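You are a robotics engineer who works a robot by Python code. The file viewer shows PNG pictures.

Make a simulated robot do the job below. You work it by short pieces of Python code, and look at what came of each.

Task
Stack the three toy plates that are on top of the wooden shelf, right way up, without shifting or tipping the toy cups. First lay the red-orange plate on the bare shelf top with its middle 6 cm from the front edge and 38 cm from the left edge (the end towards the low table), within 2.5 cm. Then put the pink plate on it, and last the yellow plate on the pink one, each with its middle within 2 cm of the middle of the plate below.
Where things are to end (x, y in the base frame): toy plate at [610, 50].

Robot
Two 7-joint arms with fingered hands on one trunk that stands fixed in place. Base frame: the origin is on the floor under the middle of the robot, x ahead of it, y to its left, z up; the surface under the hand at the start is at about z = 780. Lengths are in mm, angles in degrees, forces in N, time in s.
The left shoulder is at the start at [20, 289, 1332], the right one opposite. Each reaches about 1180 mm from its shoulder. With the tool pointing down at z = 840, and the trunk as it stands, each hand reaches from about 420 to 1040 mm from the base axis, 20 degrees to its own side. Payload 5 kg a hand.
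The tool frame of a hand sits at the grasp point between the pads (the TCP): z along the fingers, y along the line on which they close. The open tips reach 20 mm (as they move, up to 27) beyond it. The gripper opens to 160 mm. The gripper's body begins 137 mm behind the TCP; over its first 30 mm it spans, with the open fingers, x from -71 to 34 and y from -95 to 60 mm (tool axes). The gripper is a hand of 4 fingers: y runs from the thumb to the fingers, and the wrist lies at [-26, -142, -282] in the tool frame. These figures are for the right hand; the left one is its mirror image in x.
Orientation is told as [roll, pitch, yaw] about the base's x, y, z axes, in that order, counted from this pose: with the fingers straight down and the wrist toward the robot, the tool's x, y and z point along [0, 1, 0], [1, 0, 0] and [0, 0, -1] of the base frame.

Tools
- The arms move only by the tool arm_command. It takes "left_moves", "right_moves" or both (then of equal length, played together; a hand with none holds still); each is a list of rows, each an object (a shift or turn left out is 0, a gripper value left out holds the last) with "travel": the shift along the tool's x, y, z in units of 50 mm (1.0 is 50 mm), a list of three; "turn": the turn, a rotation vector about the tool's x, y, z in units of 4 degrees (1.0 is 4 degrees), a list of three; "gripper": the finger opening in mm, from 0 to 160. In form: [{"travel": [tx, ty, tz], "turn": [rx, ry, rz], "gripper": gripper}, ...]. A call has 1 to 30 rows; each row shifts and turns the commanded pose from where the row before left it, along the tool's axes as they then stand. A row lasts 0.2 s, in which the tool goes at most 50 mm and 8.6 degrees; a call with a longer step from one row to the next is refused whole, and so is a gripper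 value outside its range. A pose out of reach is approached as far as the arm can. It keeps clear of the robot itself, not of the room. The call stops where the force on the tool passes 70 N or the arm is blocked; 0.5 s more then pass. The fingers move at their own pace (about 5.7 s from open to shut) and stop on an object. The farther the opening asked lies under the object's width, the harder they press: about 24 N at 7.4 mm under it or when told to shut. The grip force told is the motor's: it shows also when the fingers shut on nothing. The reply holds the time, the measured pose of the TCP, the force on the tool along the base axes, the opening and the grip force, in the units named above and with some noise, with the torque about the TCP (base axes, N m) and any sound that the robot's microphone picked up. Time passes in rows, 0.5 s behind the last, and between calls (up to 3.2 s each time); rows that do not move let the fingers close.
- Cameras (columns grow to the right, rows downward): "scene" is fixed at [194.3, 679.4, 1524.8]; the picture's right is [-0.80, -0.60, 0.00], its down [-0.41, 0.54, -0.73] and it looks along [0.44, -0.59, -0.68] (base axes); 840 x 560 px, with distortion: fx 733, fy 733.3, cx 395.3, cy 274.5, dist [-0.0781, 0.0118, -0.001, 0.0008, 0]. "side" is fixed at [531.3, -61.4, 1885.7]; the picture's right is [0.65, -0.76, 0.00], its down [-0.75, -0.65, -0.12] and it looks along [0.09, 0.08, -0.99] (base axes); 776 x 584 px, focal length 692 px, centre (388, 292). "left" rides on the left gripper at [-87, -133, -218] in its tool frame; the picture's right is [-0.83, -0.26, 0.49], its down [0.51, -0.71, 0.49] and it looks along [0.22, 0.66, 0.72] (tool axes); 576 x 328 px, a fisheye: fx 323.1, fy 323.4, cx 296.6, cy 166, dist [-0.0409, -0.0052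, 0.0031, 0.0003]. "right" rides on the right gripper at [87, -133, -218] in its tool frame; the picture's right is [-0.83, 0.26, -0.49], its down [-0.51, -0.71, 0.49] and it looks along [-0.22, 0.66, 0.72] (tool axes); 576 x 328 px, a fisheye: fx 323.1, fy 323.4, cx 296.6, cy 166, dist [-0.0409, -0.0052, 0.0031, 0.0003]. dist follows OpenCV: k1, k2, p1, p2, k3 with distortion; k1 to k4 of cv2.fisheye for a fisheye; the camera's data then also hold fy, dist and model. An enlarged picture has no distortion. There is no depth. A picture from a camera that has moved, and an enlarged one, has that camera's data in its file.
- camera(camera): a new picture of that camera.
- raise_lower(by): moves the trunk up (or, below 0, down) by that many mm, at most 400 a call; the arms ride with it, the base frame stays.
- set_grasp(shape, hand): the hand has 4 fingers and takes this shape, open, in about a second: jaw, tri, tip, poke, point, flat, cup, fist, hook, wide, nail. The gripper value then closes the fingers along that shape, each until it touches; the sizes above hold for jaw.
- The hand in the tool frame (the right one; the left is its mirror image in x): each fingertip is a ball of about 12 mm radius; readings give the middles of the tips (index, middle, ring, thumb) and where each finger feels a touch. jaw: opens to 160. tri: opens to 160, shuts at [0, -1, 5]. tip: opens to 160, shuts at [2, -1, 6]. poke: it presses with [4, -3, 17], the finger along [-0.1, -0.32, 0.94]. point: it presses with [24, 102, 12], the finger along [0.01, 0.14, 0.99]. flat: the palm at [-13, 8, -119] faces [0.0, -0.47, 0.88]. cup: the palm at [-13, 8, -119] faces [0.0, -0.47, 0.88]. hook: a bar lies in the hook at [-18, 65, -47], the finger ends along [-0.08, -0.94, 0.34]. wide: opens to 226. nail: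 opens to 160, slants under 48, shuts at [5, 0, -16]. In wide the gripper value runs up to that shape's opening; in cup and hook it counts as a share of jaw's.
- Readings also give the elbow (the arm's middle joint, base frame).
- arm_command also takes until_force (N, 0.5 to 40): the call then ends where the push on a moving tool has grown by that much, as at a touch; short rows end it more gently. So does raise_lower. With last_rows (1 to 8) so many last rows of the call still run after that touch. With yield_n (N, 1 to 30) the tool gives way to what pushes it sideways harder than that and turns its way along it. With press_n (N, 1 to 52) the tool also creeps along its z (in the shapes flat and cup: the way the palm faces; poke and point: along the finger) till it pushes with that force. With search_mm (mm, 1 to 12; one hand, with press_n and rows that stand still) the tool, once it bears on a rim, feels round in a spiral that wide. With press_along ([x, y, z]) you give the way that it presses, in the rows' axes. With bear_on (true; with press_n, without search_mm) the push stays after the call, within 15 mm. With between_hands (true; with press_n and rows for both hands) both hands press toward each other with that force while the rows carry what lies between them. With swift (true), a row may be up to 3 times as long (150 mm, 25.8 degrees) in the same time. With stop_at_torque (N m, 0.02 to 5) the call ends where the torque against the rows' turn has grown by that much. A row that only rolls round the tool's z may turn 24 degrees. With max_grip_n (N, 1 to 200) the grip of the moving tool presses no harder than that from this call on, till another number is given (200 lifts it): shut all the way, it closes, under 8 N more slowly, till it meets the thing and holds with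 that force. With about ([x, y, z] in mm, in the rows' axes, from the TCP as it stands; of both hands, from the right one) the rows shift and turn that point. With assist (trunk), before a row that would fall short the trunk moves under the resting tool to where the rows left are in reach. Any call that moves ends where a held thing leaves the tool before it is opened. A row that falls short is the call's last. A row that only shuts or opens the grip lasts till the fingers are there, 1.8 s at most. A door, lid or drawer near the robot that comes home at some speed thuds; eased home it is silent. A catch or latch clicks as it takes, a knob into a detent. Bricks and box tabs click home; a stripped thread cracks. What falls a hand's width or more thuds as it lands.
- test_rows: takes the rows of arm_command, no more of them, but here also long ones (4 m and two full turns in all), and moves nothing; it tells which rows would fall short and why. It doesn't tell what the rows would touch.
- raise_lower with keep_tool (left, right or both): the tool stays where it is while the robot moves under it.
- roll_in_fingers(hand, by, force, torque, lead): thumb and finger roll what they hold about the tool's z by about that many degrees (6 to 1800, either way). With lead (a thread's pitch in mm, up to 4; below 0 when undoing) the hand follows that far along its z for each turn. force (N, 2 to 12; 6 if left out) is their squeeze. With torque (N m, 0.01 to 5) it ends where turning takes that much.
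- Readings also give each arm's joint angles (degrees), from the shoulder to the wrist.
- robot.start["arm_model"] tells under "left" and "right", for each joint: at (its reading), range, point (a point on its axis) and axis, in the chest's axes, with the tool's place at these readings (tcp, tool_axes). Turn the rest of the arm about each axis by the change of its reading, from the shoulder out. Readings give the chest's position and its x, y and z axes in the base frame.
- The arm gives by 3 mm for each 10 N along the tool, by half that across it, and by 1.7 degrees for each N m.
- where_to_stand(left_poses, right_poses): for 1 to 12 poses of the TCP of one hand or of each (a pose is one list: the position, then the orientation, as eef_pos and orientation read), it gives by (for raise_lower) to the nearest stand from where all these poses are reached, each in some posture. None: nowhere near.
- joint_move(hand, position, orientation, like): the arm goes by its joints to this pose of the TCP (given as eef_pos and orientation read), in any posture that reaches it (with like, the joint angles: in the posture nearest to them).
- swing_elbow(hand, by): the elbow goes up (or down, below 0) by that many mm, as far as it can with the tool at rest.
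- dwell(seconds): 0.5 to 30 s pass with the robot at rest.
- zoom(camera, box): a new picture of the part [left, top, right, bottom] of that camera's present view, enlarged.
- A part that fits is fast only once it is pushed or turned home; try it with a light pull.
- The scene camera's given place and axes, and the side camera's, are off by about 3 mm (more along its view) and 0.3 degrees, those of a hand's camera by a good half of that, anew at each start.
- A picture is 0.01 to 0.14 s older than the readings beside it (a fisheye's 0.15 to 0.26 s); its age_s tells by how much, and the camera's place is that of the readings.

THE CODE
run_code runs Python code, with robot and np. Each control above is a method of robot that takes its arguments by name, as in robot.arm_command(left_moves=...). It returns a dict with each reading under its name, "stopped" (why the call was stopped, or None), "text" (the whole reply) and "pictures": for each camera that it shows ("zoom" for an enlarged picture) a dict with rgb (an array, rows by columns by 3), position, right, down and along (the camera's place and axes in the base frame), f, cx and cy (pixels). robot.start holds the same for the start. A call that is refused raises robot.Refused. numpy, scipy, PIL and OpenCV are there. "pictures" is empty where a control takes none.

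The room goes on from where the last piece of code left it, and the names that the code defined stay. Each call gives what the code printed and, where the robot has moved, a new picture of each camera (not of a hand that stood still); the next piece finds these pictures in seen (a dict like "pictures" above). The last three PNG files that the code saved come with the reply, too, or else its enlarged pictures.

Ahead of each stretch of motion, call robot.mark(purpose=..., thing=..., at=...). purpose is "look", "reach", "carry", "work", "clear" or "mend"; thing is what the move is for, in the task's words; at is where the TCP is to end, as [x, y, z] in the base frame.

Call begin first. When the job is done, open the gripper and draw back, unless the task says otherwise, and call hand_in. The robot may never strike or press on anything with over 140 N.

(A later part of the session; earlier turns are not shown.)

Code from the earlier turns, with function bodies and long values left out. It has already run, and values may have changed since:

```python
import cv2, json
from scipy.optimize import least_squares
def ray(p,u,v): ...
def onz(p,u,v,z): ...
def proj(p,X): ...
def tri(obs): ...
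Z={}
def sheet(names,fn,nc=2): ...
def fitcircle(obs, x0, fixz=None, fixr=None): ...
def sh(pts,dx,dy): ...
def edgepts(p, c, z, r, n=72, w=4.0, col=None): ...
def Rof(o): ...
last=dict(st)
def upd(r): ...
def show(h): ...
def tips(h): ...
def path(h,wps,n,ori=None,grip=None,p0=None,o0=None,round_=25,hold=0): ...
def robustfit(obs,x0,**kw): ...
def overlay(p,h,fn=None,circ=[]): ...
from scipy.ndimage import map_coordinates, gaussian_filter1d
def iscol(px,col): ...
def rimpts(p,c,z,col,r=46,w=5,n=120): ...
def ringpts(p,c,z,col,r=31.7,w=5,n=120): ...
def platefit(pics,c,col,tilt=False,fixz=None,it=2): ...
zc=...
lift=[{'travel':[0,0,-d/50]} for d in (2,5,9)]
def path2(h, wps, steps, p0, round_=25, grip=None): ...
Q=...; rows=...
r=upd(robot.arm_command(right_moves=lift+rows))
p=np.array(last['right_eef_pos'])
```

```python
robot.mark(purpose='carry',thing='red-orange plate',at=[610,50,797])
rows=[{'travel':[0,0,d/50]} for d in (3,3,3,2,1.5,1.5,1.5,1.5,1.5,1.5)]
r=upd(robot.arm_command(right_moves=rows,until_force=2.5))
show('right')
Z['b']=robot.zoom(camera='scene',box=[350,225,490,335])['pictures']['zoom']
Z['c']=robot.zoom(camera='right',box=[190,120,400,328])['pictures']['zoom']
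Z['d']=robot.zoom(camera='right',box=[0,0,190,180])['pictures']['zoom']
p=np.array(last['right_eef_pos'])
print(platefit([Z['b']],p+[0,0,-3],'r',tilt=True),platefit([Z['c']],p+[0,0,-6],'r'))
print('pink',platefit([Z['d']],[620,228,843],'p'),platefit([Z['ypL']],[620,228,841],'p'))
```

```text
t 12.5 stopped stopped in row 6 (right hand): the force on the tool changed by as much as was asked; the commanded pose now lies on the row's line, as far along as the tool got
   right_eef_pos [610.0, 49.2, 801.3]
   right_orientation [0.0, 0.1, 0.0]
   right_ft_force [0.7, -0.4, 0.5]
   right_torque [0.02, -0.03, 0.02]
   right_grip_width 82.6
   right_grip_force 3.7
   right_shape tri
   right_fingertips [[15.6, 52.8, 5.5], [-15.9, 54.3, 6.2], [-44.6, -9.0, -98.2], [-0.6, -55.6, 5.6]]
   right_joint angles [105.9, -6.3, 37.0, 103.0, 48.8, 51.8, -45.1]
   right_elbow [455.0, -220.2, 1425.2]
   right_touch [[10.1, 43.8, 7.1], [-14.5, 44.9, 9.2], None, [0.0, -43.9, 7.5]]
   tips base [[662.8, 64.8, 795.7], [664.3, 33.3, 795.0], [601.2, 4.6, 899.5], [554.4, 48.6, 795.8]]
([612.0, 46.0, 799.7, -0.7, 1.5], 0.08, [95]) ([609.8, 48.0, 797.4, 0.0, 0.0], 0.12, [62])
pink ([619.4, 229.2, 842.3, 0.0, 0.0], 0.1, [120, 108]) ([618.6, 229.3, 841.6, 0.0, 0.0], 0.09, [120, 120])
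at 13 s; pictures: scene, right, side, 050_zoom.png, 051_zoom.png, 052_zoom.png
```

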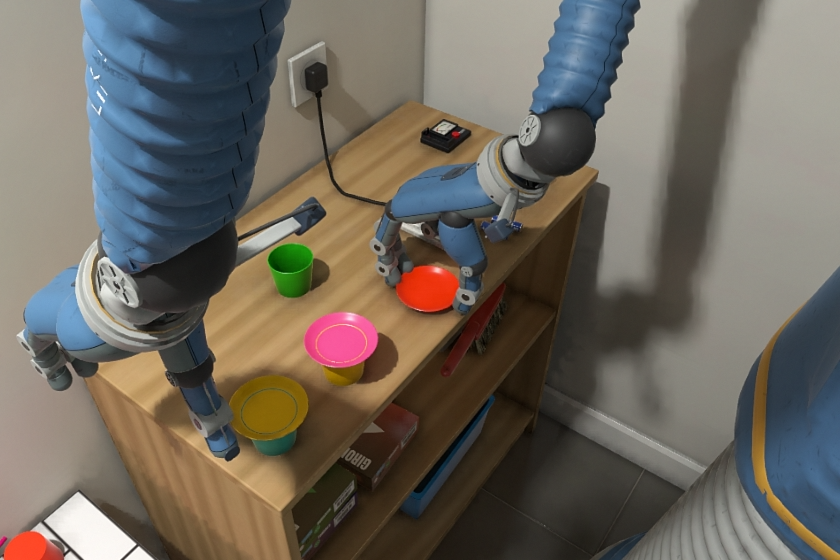

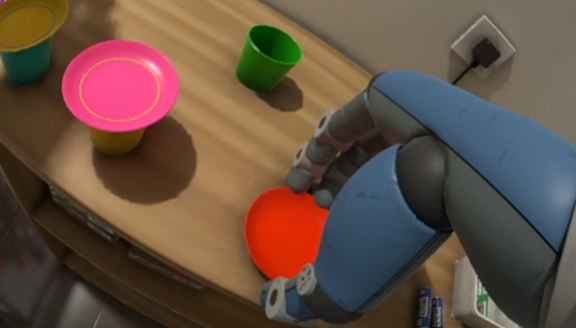

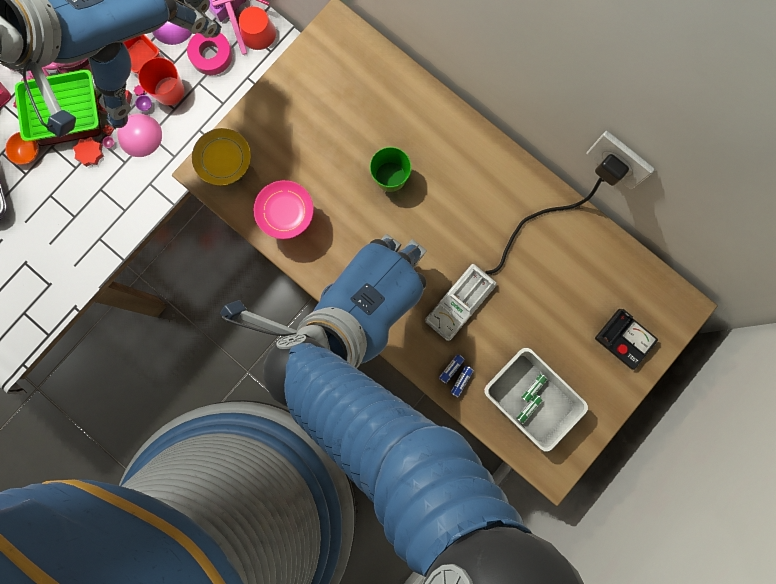

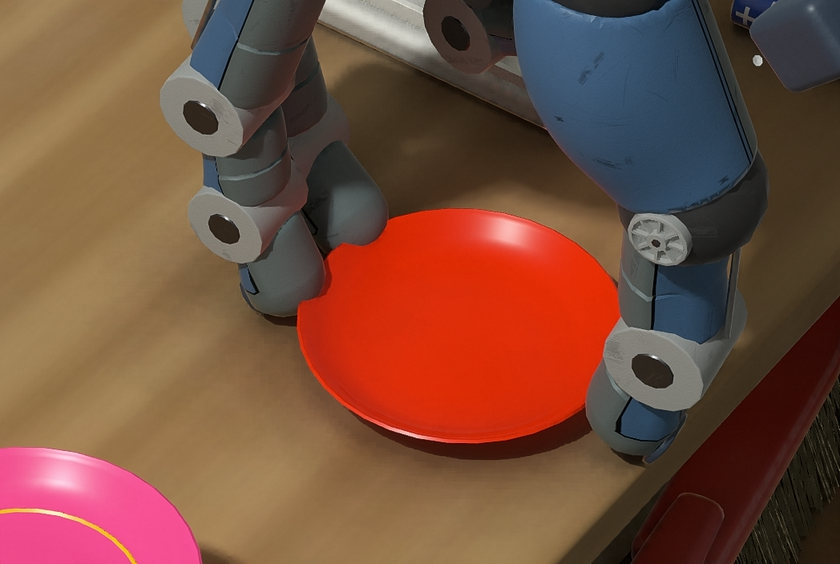

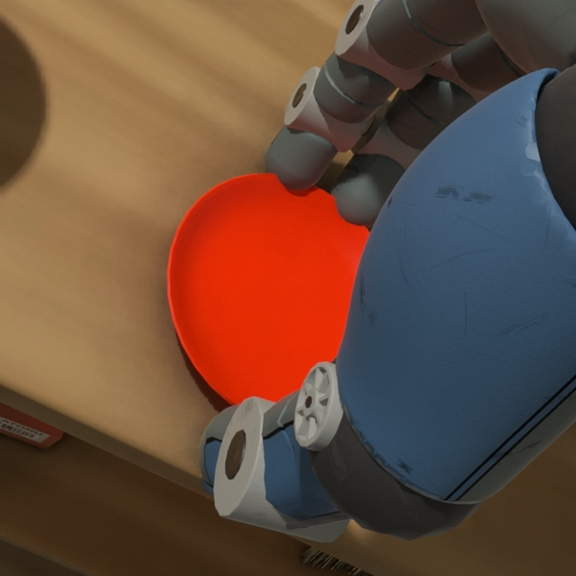

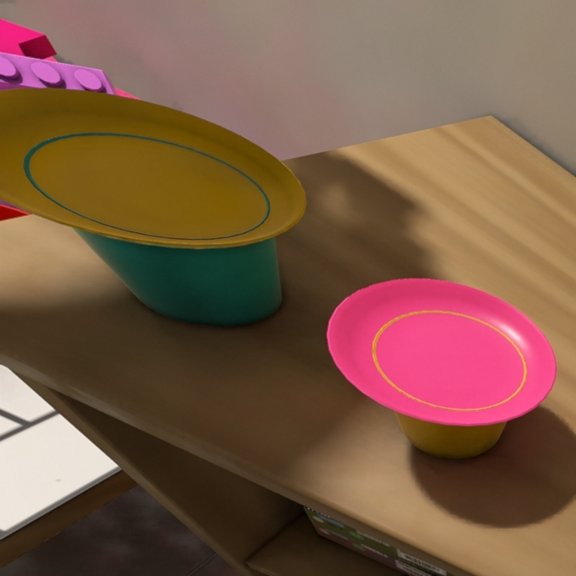

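```python
robot.mark(purpose='clear',thing='red-orange plate',at=[610,49,801])
r=upd(robot.arm_command(right_moves=[{'gripper':108}]))
show('right')
assert last['right_grip_width']>100
robot.mark(purpose='reach',thing='pink plate',at=[619,229,849])
r=upd(robot.set_grasp(shape='tri',hand='left'))
p=np.array(last['right_eef_pos'])
rr_,Q=path2('right',[[p[0],p[1],900],[660,-240,960]],[5,14,26,36,42,44,44,42,38,30,20,10,4],p,round_=55)
ll_=path('left',[[619,229,935],[619,229,885]],13,grip=106,round_=50)
print(Q.round(0))
print(robot.test_rows(left_moves=ll_,right_moves=rr_)['text'])
r=upd(robot.arm_command(left_moves=ll_,right_moves=rr_))
show('right');show('left')
Z['a']=robot.zoom(camera='side',box=[305,235,435,335])['pictures']['zoom']
Z['b']=robot.zoom(camera='scene',box=[350,225,490,335])['pictures']['zoom']
Z['c']=robot.zoom(camera='left',box=[200,120,410,328])['pictures']['zoom']
print('red side',platefit([Z['a']],[610,48,795],'r',fixz=795))
print('pink',platefit([Z['c']],[619,229,842],'p'))
```

```text
t 14.0 stopped None
   right_eef_pos [609.7, 49.1, 801.6]
   right_orientation [0.0, 0.1, 0.0]
   right_ft_force [-0.5, -0.1, -0.1]
   right_torque [-0.02, 0.03, -0.01]
   right_grip_width 108.7
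   right_grip_force 0.1
   right_shape tri
   right_fingertips [[14.6, 64.7, 7.2], [-15.5, 65.6, 6.8], [-44.4, -11.0, -86.8], [0.0, -67.6, 5.6]]
   right_joint angles [105.9, -6.3, 37.0, 103.0, 48.9, 51.7, -45.2]
   right_elbow [453.2, -220.8, 1423.2]
   right_touch [[10.1, 43.8, 7.1], [-14.5, 44.9, 9.2], None, [0.0, -43.9, 7.5]]
   right_mean force [-0.15, -0.09, -0.12]
   tips base [[674.4, 63.7, 794.3], [675.3, 33.6, 794.7], [598.9, 4.7, 888.4], [542.1, 49.1, 796.1]]
[[ 610.   49.  802.]
 [ 610.   49.  807.]
 [ 610.   49.  822.]
 [ 610.   49.  850.]
 [ 612.   38.  886.]
 [ 618.    1.  910.]
 [ 626.  -45.  920.]
 [ 634.  -91.  929.]
 [ 642. -134.  938.]
 [ 648. -174.  946.]
 [ 654. -205.  953.]
 [ 657. -225.  957.]
 [ 659. -236.  959.]
 [ 660. -240.  960.]]
every row is in reach
left fingertips at the last pose, as now bent (base frame): [[708.0, 213.0, 881.0], [709.0, 243.0, 880.0], [606.0, 273.0, 967.0], [524.0, 228.0, 883.0]]
right fingertips at the last pose, as now bent (base frame): [[726.0, -225.0, 952.0], [727.0, -256.0, 953.0], [650.0, -285.0, 1046.0], [593.0, -240.0, 954.0]]
t 18.1 stopped stopped in row 10 (right hand): the arm was blocked (forearm on something outside); the commanded pose is now the measured one
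   right_eef_pos [637.6, -119.6, 930.3]
   right_orientation [0.1, 0.1, 0.5]
   right_ft_force [0.2, 0.8, -0.5]
   right_torque [-0.03, 0.0, -0.03]
   right_grip_width 108.9
   right_grip_force 0.0
   right_shape tri
   right_fingertips [[15.0, 65.4, 6.8], [-16.0, 67.1, 5.9], [-44.4, -11.0, -86.8], [0.0, -67.6, 5.6]]
   right_joint angles [124.9, 11.8, 29.4, 118.4, 46.4, 41.1, -51.9]
   right_elbow [396.0, -365.2, 1561.1]
   right_touch [[10.1, 43.8, 7.1], [-14.5, 44.9, 9.2], None, [0.0, -43.9, 7.5]]
   right_mean force [-0.15, -0.09, -0.12]
   tips base [[702.9, -104.0, 923.4], [704.8, -135.0, 924.3], [627.1, -164.2, 1017.0], [570.0, -120.2, 924.8]]
t 18.1 stopped stopped in row 10 (right hand): the arm was blocked (forearm on something outside); the commanded pose is now the measured one
   left_eef_pos [627.1, 291.3, 938.9]
   left_orientation [-0.1, 0.1, 0.0]
   left_ft_force [0.9, 0.5, 0.1]
   left_torque [-0.06, -0.03, -0.03]
   left_grip_width 107.7
   left_grip_force 0.2
   left_shape tri
   left_fingertips [[-14.6, 64.9, 6.2], [16.1, 64.4, 6.7], [45.1, -11.1, -87.0], [0.7, -66.7, 4.9]]
   left_joint angles [134.8, 1.6, -2.9, 123.5, -6.0, 26.1, 3.5]
   left_elbow [364.1, 305.0, 1621.5]
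   left_mean force [0.09, -0.11, 0.1]
   tips base [[692.0, 276.7, 932.6], [691.5, 307.4, 932.1], [616.2, 336.6, 1025.8], [560.4, 292.0, 934.1]]
red side ([613.2, 44.4, 795.0, 0.0, 0.0], 0.19, [116])
pink ([618.9, 230.5, 841.2, 0.0, 0.0], 0.1, [85, 93])
at 18 s; hardest press of base, trunk or arm so far: 52 N; pictures: scene, right, left, side, 058_zoom.png, 059_zoom.png, 060_zoom.png
```

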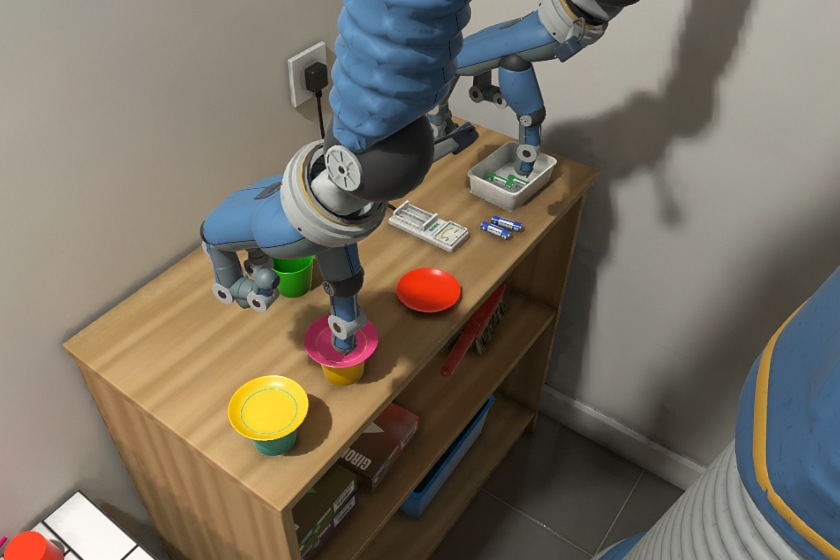

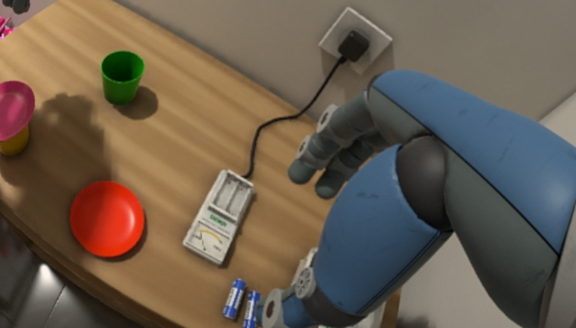

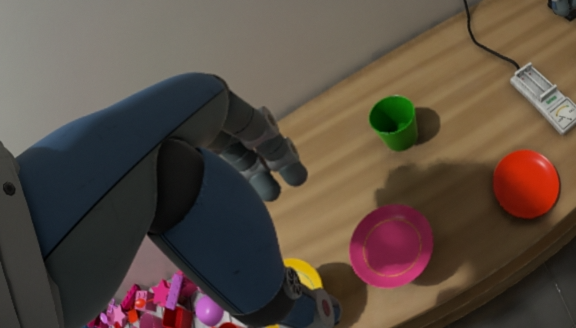

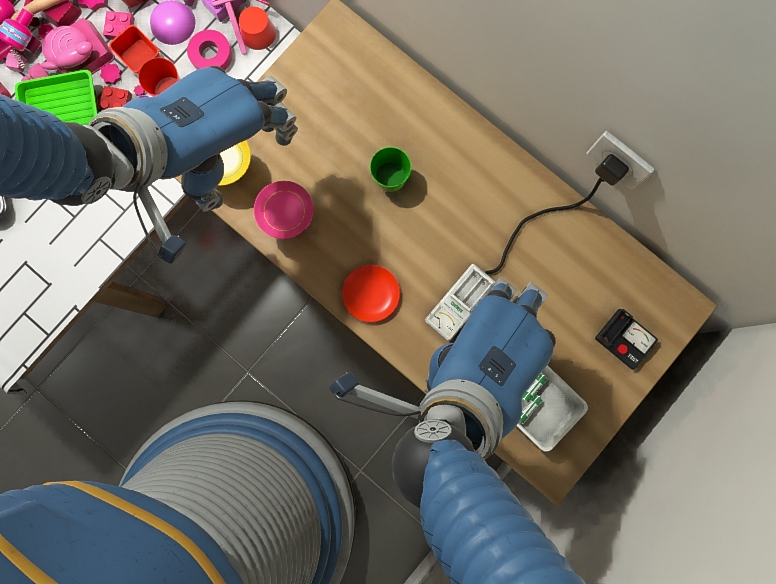

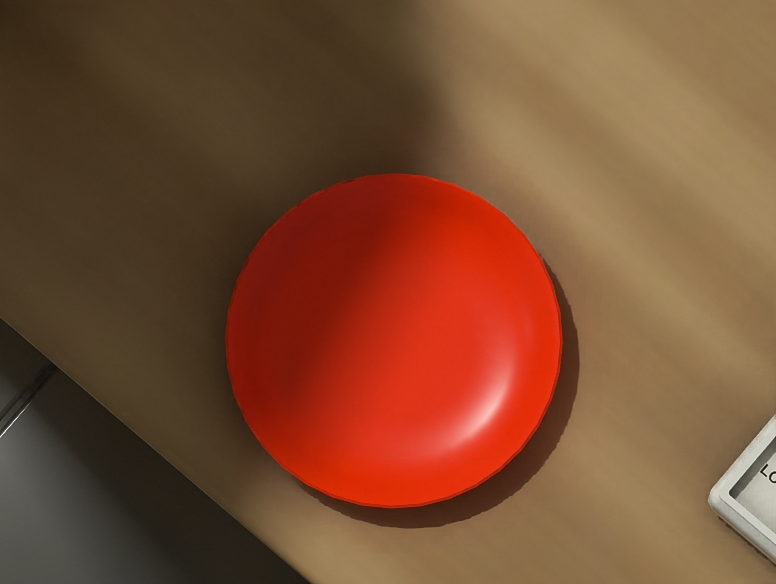

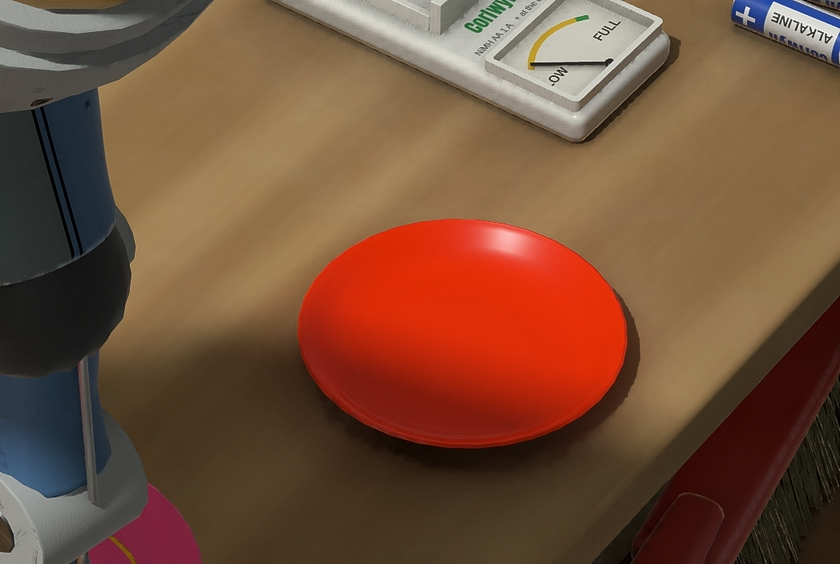

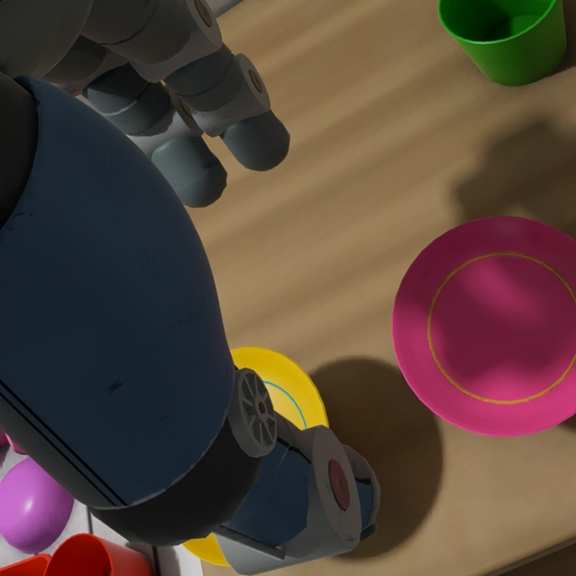

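```python
print(r['text'])
print('skirting foot (scene)',onz(seen['scene'],[545,690],[413,494],0).round(0))
print('skirting foot (side)',onz(seen['side'],[405],[584],0).round(0))
d=ray(seen['scene'],425,50)[0]; C=seen['scene']['position']
for x in (965,975,985): print('room corner scene',(C+d*(x-C[0])/d[0]).round(0))
d=ray(seen['side'],770,324)[0]; C=seen['side']['position']
for x in (965,975,985): print('room corner side',(C+d*(x-C[0])/d[0]).round(0))
Z['e']=robot.zoom(camera='right',box=[50,160,170,280])['pictures']['zoom']
Z['f']=robot.zoom(camera='left',box=[470,130,576,240])['pictures']['zoom']
print('red R',platefit([Z['e']],[610,48,794],'r'),'L',platefit([Z['f']],[610,48,794],'r'),'both',platefit([Z['e'],Z['f']],[610,48,794],'r'),'scene',platefit([Z['b']],[612,46,797],'r'))
Z['g']=robot.zoom(camera='left',box=[330,185,455,310])['pictures']['zoom']
print('pink',platefit([Z['g']],[619,229,842],'p'))
```

```text
time: 18.1
left_eef_pos: [627.1, 291.3, 938.9]
left_orientation: [-0.1, 0.1, 0.0]
left_ft_force: [0.9, 0.5, 0.1]
left_torque: [-0.06, -0.03, -0.03]
left_grip_width: 107.7
left_grip_force: 0.2
left_shape: tri
left_fingertips: [[-14.6, 64.9, 6.2], [16.1, 64.4, 6.7], [45.1, -11.1, -87.0], [0.7, -66.7, 4.9]]
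left_joint angles: [134.8, 1.6, -2.9, 123.5, -6.0, 26.1, 3.5]
left_elbow: [364.1, 305.0, 1621.5]
right_eef_pos: [637.6, -119.6, 930.3]
right_orientation: [0.1, 0.1, 0.5]
right_ft_force: [0.2, 0.8, -0.5]
right_torque: [-0.03, 0.0, -0.03]
right_grip_width: 108.9
right_grip_force: 0.0
right_shape: tri
right_fingertips: [[15.0, 65.4, 6.8], [-16.0, 67.1, 5.9], [-44.4, -11.0, -86.8], [0.0, -67.6, 5.6]]
right_joint angles: [124.9, 11.8, 29.4, 118.4, 46.4, 41.1, -51.9]
right_elbow: [396.0, -365.2, 1561.1]
left joints allow a turn about the tool's z of: [220.0, -30.0]
right joints allow a turn about the tool's z of: [330.0, -220.0]
the right forearm leant on something, up to 68 N
trunk travel left (down, up): [-334.0, 356.0]
chest position: [11.6, 0.9, 1332.3]
chest axes: [[1.0, -0.0002, -0.0076], [0.0002, 1.0, -0.0008], [0.0076, 0.0008, 1.0]]
hardest press of base, trunk or arm so far: 52 N
stops so far: 1
stopped in row 10 (right hand): the arm was blocked (forearm on something outside); the commanded pose is now the measured one
skirting foot (scene) [[ 567. -453.    0.]
 [ 177. -448.    0.]]
skirting foot (side) [ 151. -446.    0.]
room corner scene [ 965. -442.  873.]
room corner scene [ 975. -457.  865.]
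room corner scene [ 985. -472.  857.]
room corner side [ 965. -447.  846.]
room corner side [ 975. -456.  822.]
room corner side [ 985. -465.  798.]
red R ([612.0, 49.2, 791.3, 0.0, 0.0], 0.06, [115]) L ([612.2, 48.2, 789.9, 0.0, 0.0], 0.09, [120]) both ([611.9, 49.1, 791.6, 0.0, 0.0], 0.13, [115, 120]) scene ([610.7, 47.7, 798.7, 0.0, 0.0], 0.08, [112])
pink ([618.8, 230.5, 841.3, 0.0, 0.0], 0.09, [120, 120])
at 18 s; hardest press of base, trunk or arm so far: 52 N; pictures: 062_zoom.png, 063_zoom.png, 064_zoom.png
```

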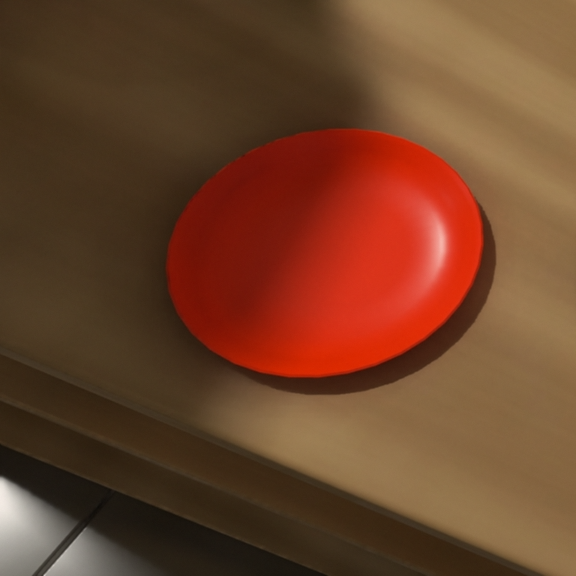

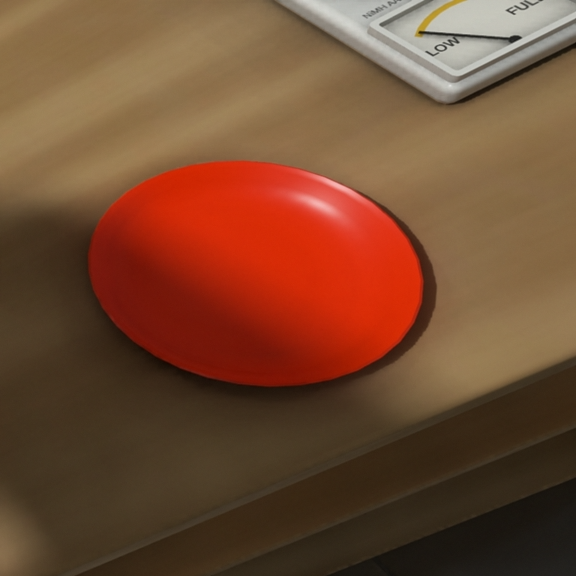

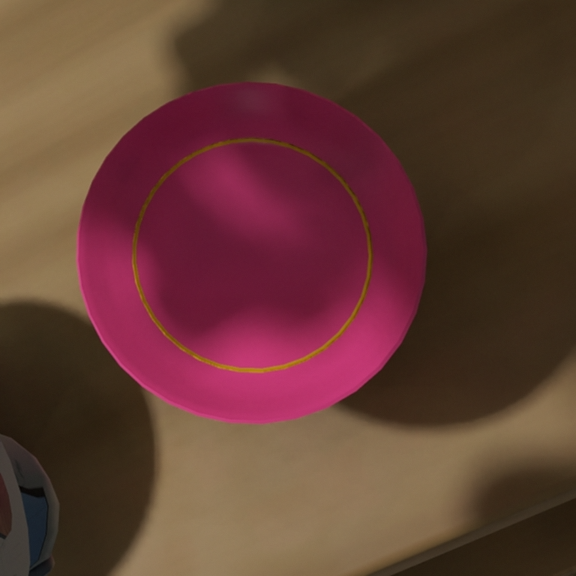

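```python
def upd(r):
    last.clear(); last.update({k:v for k,v in r.items() if k!='pictures'}); return r
def extra(r):
    for l in r['text'].split('\n'):
        if not l.startswith(('left_','right_','time','chest','trunk','left joints','right joints')): print('  >>',l)
robot.mark(purpose='mend',thing='right arm away from the side wall',at=[790,-30,1050])
rr_=path('right',[[645,-60,935],[790,-30,1050]],10,round_=25)
ll_=path('left',[[619,230,915],[618.5,230,878]],10,round_=30)
print(robot.test_rows(left_moves=ll_,right_moves=rr_)['text'])
r=upd(robot.arm_command(left_moves=ll_,right_moves=rr_))
show('right');show('left');extra(r)
Z['c']=robot.zoom(camera='left',box=[220,130,420,328])['pictures']['zoom']
print('pink',platefit([Z['c']],[619,229,842],'p'))
overlay(Z['c'],'left','c.png');
```

```text
every row is in reach
left fingertips at the last pose, as now bent (base frame): [[683.0, 214.0, 873.0], [683.0, 245.0, 873.0], [607.0, 274.0, 966.0], [551.0, 229.0, 874.0]]
right fingertips at the last pose, as now bent (base frame): [[856.0, -13.0, 1044.0], [857.0, -44.0, 1045.0], [779.0, -74.0, 1138.0], [722.0, -29.0, 1046.0]]
t 21.5 stopped None
   right_eef_pos [788.4, -29.0, 1050.8]
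   right_orientation [0.1, 0.2, 0.5]
   right_ft_force [0.5, -0.2, 0.5]
   right_torque [-0.01, 0.03, 0.0]
   right_grip_width 108.9
   right_grip_force 0.1
   right_shape tri
   right_fingertips [[15.0, 65.4, 6.8], [-16.0, 67.1, 5.9], [-44.4, -11.0, -86.8], [0.0, -67.6, 5.6]]
   right_joint angles [127.8, 1.8, 33.5, 89.6, 91.6, 33.1, -93.7]
   right_elbow [390.3, -283.4, 1583.5]
   tips base [[853.6, -13.4, 1043.8], [855.6, -44.4, 1044.6], [778.1, -73.6, 1137.6], [720.8, -29.6, 1045.4]]
t 21.5 stopped None
   left_eef_pos [616.4, 229.9, 878.2]
   left_orientation [0.0, -0.2, 0.1]
   left_ft_force [-0.1, 0.8, 0.8]
   left_torque [-0.01, -0.03, -0.04]
   left_grip_width 107.7
   left_grip_force 0.0
   left_shape tri
   left_fingertips [[-14.6, 64.9, 6.2], [16.1, 64.4, 6.7], [45.1, -11.1, -87.0], [0.7, -66.7, 4.9]]
   left_joint angles [127.1, -7.0, 0.6, 122.4, 1.5, 33.0, 5.7]
   left_elbow [397.6, 234.3, 1573.3]
   tips base [[681.3, 215.4, 872.2], [680.8, 246.1, 871.7], [604.9, 275.0, 965.2], [549.7, 230.5, 873.1]]
  >> hardest press of base, trunk or arm so far: 52 N
  >> stops so far: 1
pink ([617.9, 229.6, 841.5, 0.0, 0.0], 0.07, [79, 102])
at 22 s; hardest press of base, trunk or arm so far: 52 N; pictures: scene, right, left, side, c.png
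```

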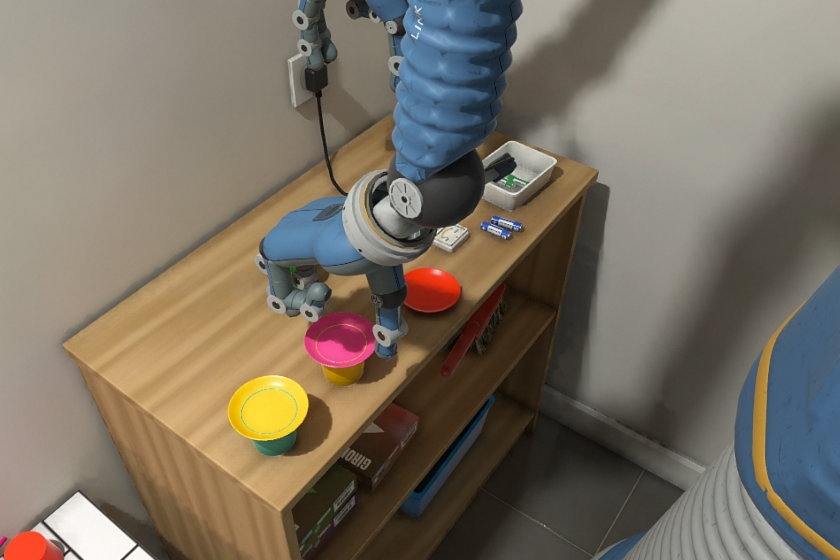

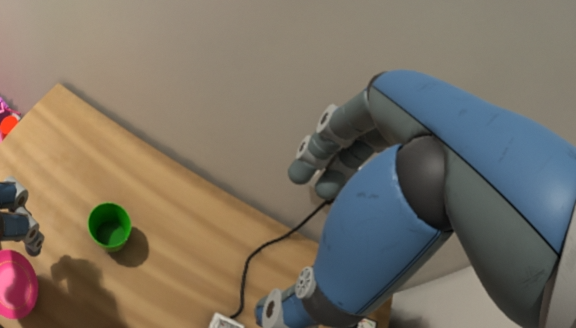

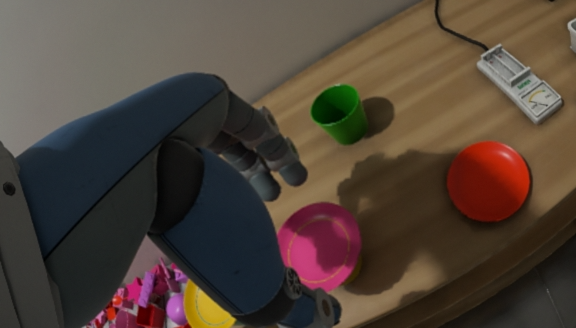

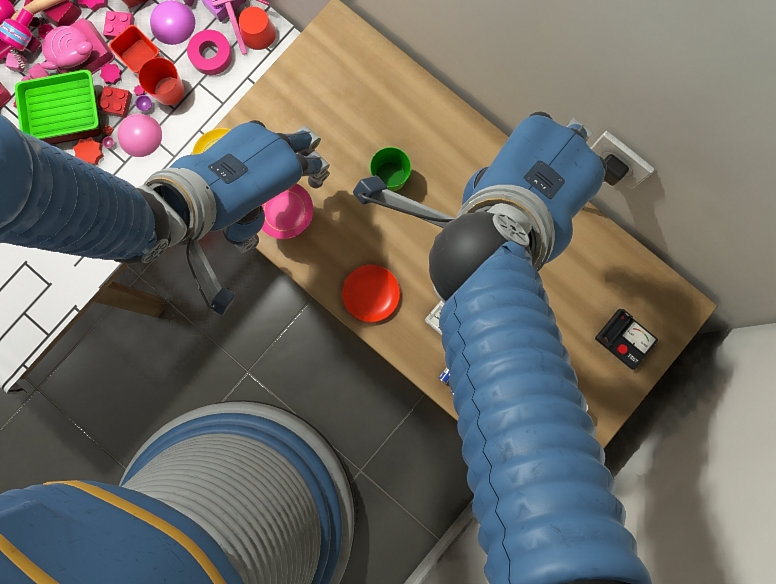

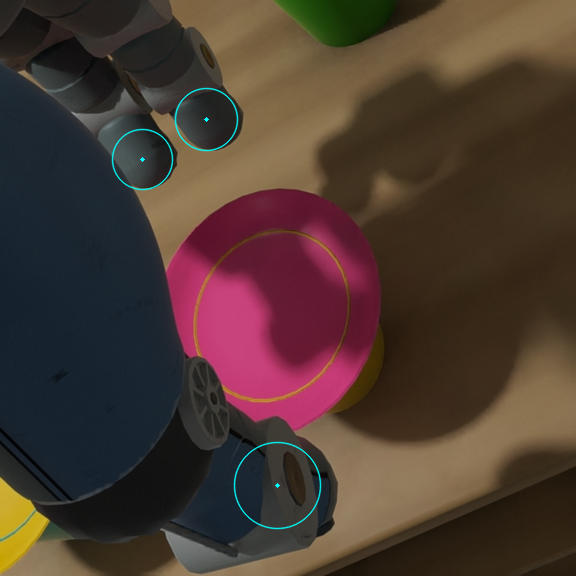

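```python
Z['p_before']=robot.zoom(camera='scene',box=[275,290,415,400])['pictures']['zoom']
robot.mark(purpose='reach',thing='pink plate',at=[617.2,229.2,849.3])
r=upd(robot.arm_command(left_moves=path('left',[[617.2,229.2,849.3]],4)))
print(last['left_eef_pos'],last['stopped'])
assert last['stopped'] is None and np.abs(np.array(last['left_eef_pos'])-[617.2,229.2,849.3]).max()<1.8
r=upd(robot.arm_command(left_moves=[{'gripper':70}],max_grip_n=4))
show('left');extra(r)
Z['a']=robot.zoom(camera='scene',box=[275,290,415,400])['pictures']['zoom']
Z['c']=robot.zoom(camera='left',box=[220,130,420,328])['pictures']['zoom']
print('before',platefit([Z['p_before']],[619,229,845],'p',fixz=845),'after',platefit([Z['a']],[619,229,845],'p',fixz=845))
print('pink',platefit([Z['c']],[619,229,842],'p',tilt=True))
```

```text
[618.2, 228.2, 850.9] None
t 24.2 stopped None
   left_eef_pos [618.3, 228.2, 851.0]
   left_orientation [0.0, -0.2, 0.1]
   left_ft_force [-0.1, -1.3, 0.9]
   left_mean force [0.03, -0.09, 0.4]
   left_torque [0.02, -0.01, 0.0]
   left_grip_width 80.3
   left_grip_force 3.7
   left_shape tri
   left_fingertips [[-16.2, 49.8, 7.4], [15.3, 50.7, 6.9], [45.0, -8.8, -97.2], [-0.1, -57.4, 4.8]]
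   left_touch [[-10.6, 40.1, 8.5], [11.5, 41.0, 8.8], None, [1.7, -46.6, 9.0]]
   left_joint angles [123.3, -7.3, 0.4, 120.5, 1.9, 34.8, 5.6]
   left_elbow [409.3, 232.1, 1546.2]
   tips base [[668.2, 212.1, 843.8], [669.0, 243.6, 844.3], [609.1, 273.2, 948.2], [560.9, 228.0, 846.0]]
  >> hardest press of base, trunk or arm so far: 52 N
  >> stops so far: 1
before ([620.1, 226.7, 845.0, 0.0, 0.0], 0.2, [116, 120]) after ([618.2, 226.5, 845.0, 0.0, 0.0], 0.19, [79, 95])
pink ([617.3, 230.1, 839.9, -0.1, -0.2], 0.07, [59, 65])
at 24 s; hardest press of base, trunk or arm so far: 52 N; pictures: scene, left, side, 069_zoom.png, 072_zoom.png, 073_zoom.png
```

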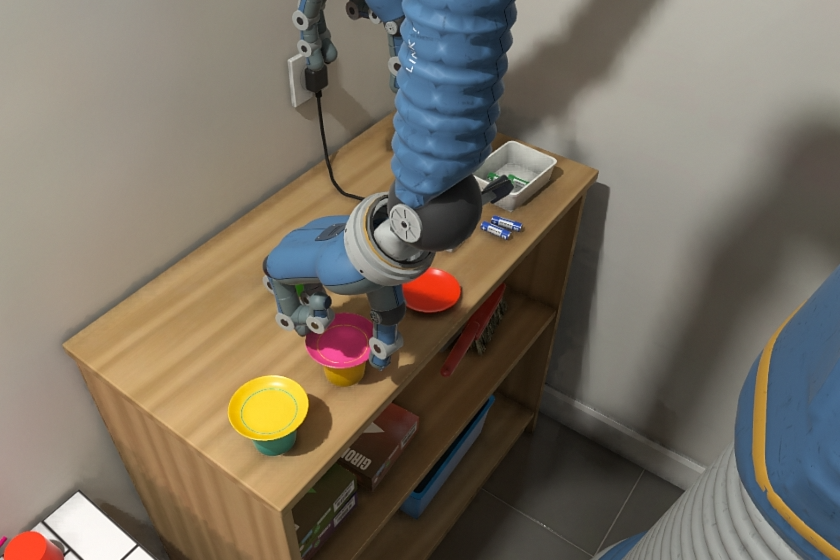

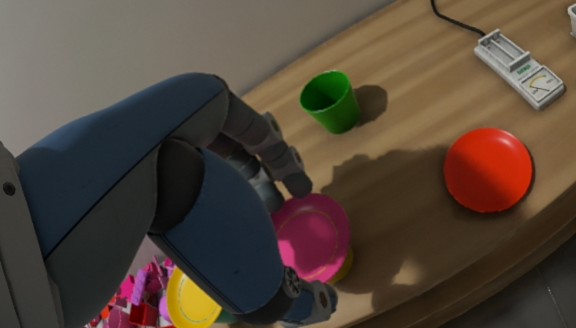

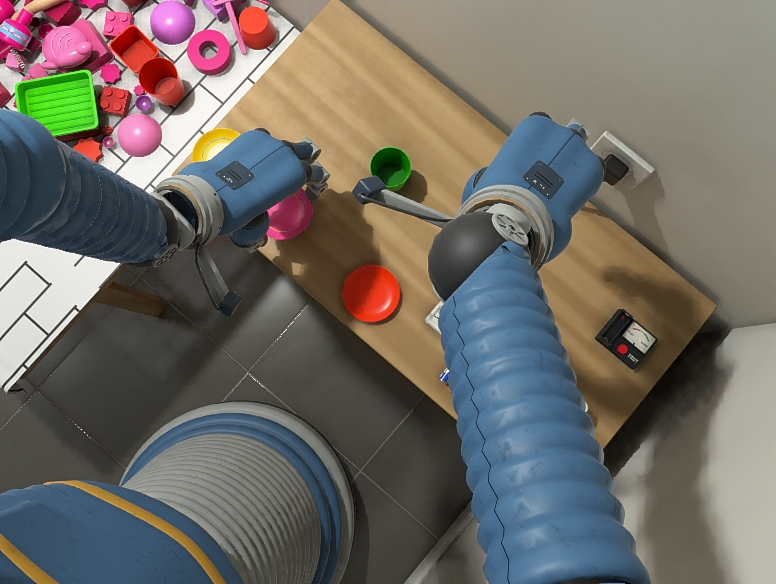

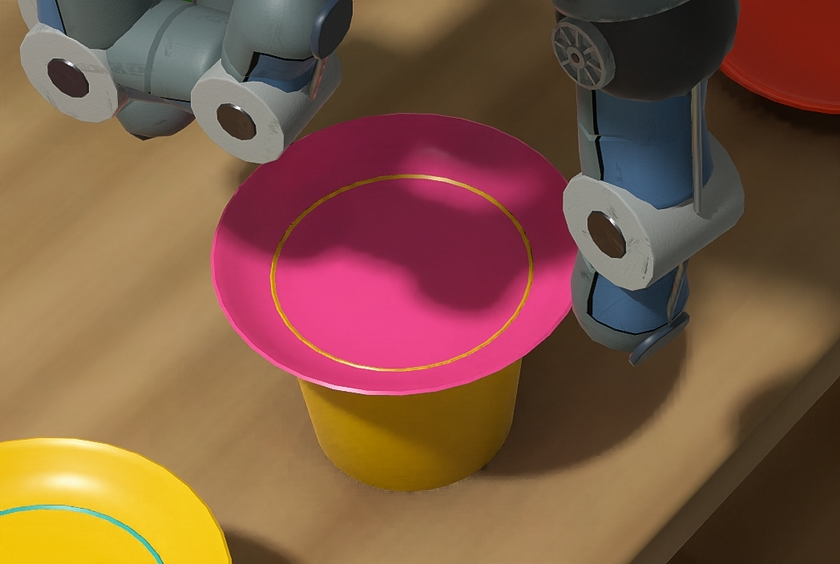

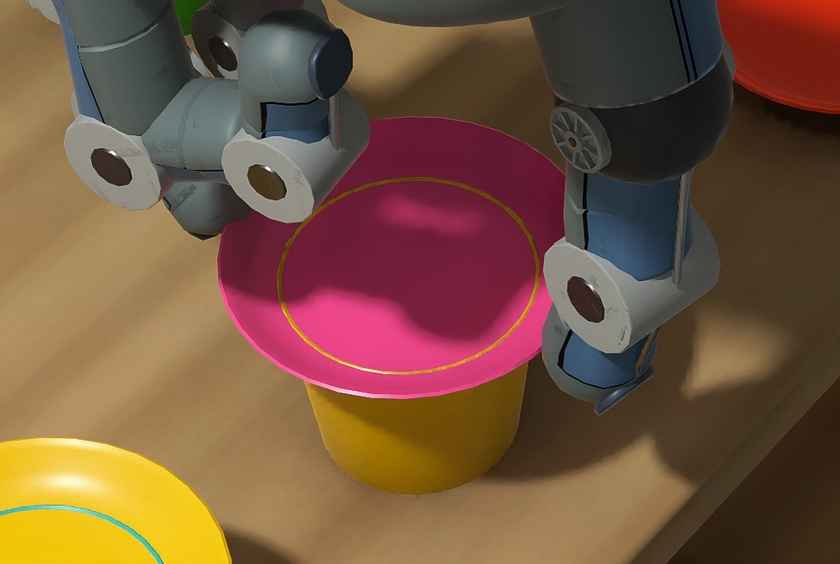

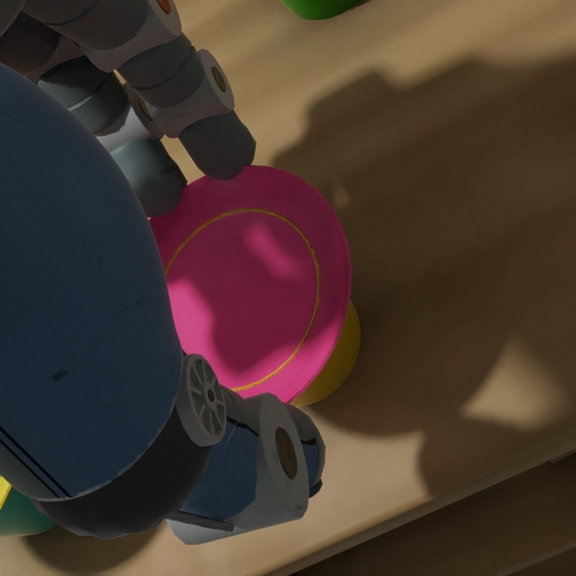

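```python
robot.mark(purpose='carry',thing='pink plate',at=[614,48,805])
def inhand(h,pic,col,guess):
    p=np.array(last[h+'_eef_pos']); f=platefit([pic],p+guess,col,fixz=p[2]+guess[2])
    return (np.array(f[0][:3])-p).round(1),f[1:]
print('before',inhand('left',Z['c'],'p',[-2,1,-9]))
r=upd(robot.arm_command(left_moves=[{'travel':[0,0,-d/50]} for d in (2,4)]))
show('left');extra(r)
Z['a2']=robot.zoom(camera='scene',box=[275,290,415,400])['pictures']['zoom']
Z['c2']=robot.zoom(camera='left',box=[220,130,420,328])['pictures']['zoom']
print('after',inhand('left',Z['c2'],'p',[-2,1,-9]))
print(platefit([Z['a2']],[618,226.5,851],'p',tilt=True),platefit([Z['a']],[618,226.5,845],'p',tilt=True))
```

```text
before (array([-2.3,  1.5, -9. ]), (0.12, [58, 65]))
t 25.1 stopped None
   left_eef_pos [617.5, 228.3, 855.7]
   left_orientation [0.0, -0.2, 0.1]
   left_ft_force [0.9, -0.4, 0.6]
   left_torque [0.05, 0.03, -0.03]
   left_grip_width 80.5
   left_grip_force 4.4
   left_shape tri
   left_fingertips [[-16.2, 49.8, 7.4], [15.1, 50.7, 5.8], [45.6, -8.8, -98.2], [-0.1, -57.4, 4.8]]
   left_touch [[-10.5, 39.4, 8.1], [11.2, 41.4, 9.0], None, [2.5, -46.2, 9.0]]
   left_joint angles [124.0, -7.2, 0.4, 120.8, 1.9, 34.5, 5.6]
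   left_elbow [405.4, 233.1, 1552.0]
   tips base [[667.4, 212.2, 848.5], [668.2, 243.5, 850.1], [608.3, 273.9, 953.9], [560.1, 228.1, 850.7]]
  >> hardest press of base, trunk or arm so far: 52 N
  >> stops so far: 1
after (array([-1.9,  1.7, -9. ]), (0.09, [62]))
([615.4, 229.3, 853.8, -0.1, -0.0], 0.08, [77]) ([617.0, 227.8, 847.0, -0.0, 0.4], 0.05, [79, 94])
at 25 s; hardest press of base, trunk or arm so far: 52 N; pictures: scene, left, side, 076_zoom.png, 077_zoom.png
```

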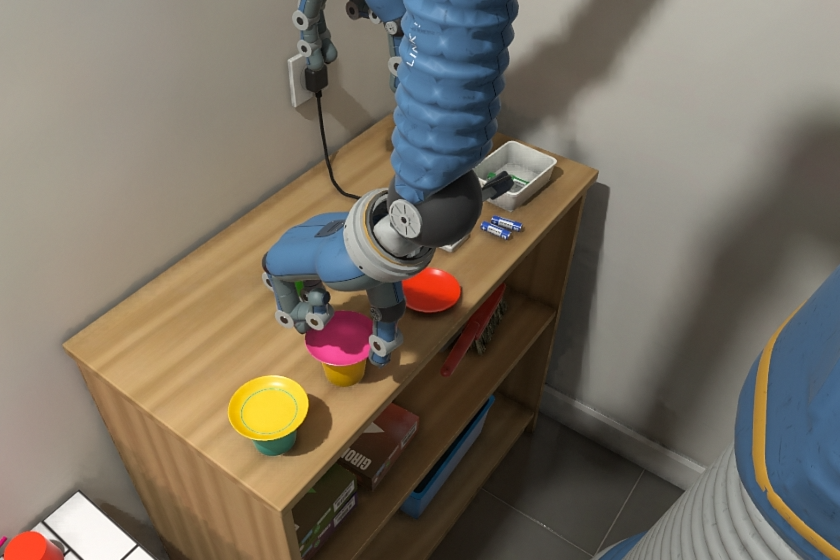

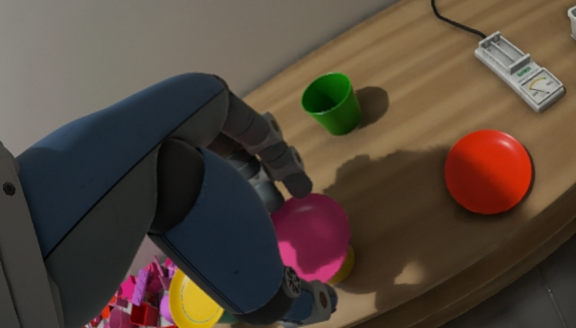

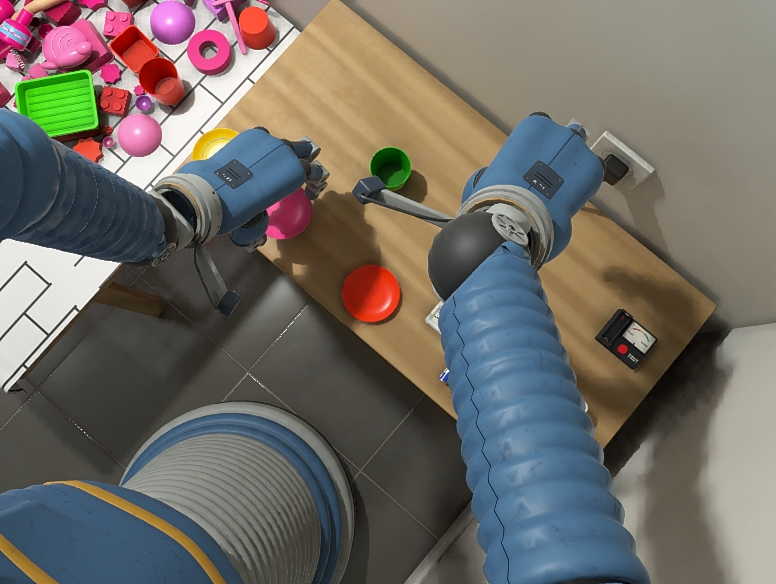

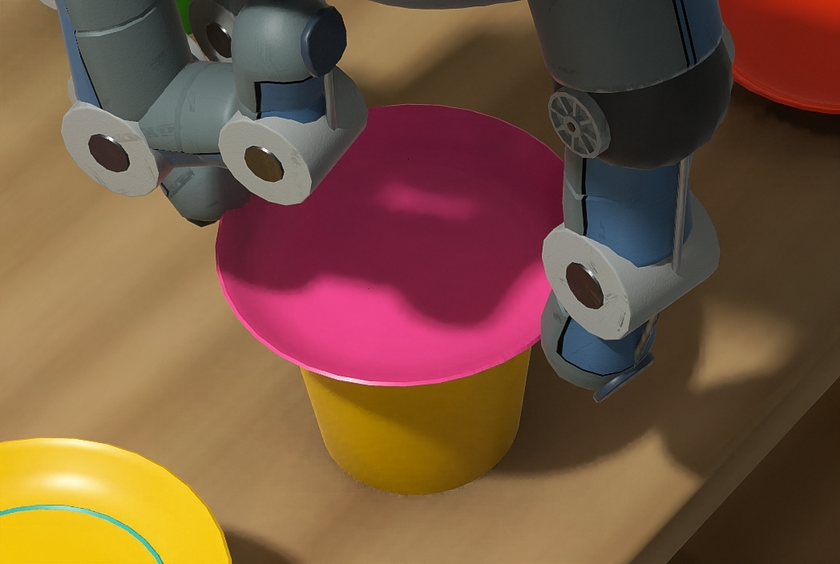

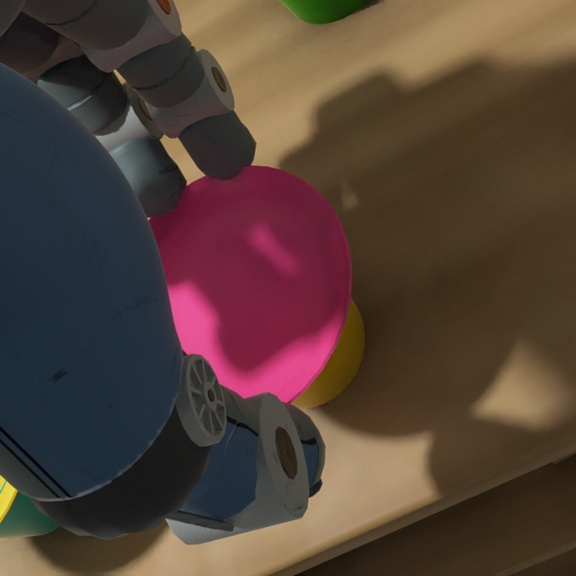

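```python
robot.mark(purpose='carry',thing='pink plate',at=[614,47.5,805])
p=np.array(last['left_eef_pos'])
rows,Q=path2('left',[[p[0],p[1],885],[614,47.5,868],[614,47.5,822]],[5,10,16,24,30,32,30,26,20,14,8,3],p,round_=22)
t=robot.test_rows(left_moves=rows)['text']; print(t); print(Q.round(0))
assert 'every row is in reach' in t
r=upd(robot.arm_command(left_moves=rows))
show('left');extra(r)
Z['a']=robot.zoom(camera='scene',box=[350,225,490,335])['pictures']['zoom']
Z['s']=robot.zoom(camera='side',box=[305,235,435,335])['pictures']['zoom']
Z['c']=robot.zoom(camera='left',box=[220,130,420,328])['pictures']['zoom']
print('in hand',inhand('left',Z['c'],'p',[-2,1,-9]))
try: print('red',platefit([Z['c']],[612,49,791.5],'r',fixz=791.5))
except Exception as e: print(e)
```

```text
every row is in reach
left fingertips at the last pose, as now bent (base frame): [[665.0, 32.0, 815.0], [666.0, 63.0, 816.0], [606.0, 92.0, 920.0], [558.0, 47.0, 817.0]]
[[618. 228. 856.]
 [618. 228. 861.]
 [617. 227. 872.]
 [617. 214. 883.]
 [617. 188. 881.]
 [616. 155. 878.]
 [615. 120. 875.]
 [615.  87. 872.]
 [614.  59. 867.]
 [614.  48. 850.]
 [614.  48. 834.]
 [614.  48. 825.]
 [614.  48. 822.]]
t 28.7 stopped None
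   left_eef_pos [613.6, 46.5, 821.5]
   left_orientation [-0.2, 0.0, -0.1]
   left_ft_force [0.0, 0.2, -0.4]
   left_torque [0.02, 0.03, -0.01]
   left_grip_width 80.4
   left_grip_force 3.9
   left_shape tri
   left_fingertips [[-16.2, 49.8, 7.4], [15.1, 50.7, 5.8], [45.6, -8.8, -98.2], [-0.4, -56.7, 5.1]]
   left_touch [[-12.1, 39.6, 7.9], [12.2, 40.4, 8.0], None, [1.3, -47.1, 8.4]]
   left_joint angles [117.4, -11.4, 20.8, 111.8, 37.2, 38.8, -23.1]
   left_elbow [421.4, 188.5, 1503.4]
   tips base [[663.4, 30.2, 814.2], [664.3, 61.5, 815.6], [604.9, 92.5, 919.5], [556.9, 46.2, 816.4]]
  >> hardest press of base, trunk or arm so far: 52 N
  >> stops so far: 1
in hand (array([-0.7,  2.4, -9. ]), (0.09, [60]))
red ([610.9, 48.3, 791.5, 0.0, 0.0], 0.07, [28])
at 29 s; hardest press of base, trunk or arm so far: 52 N; pictures: scene, left, side, 081_zoom.png, 082_zoom.png, 083_zoom.png
```

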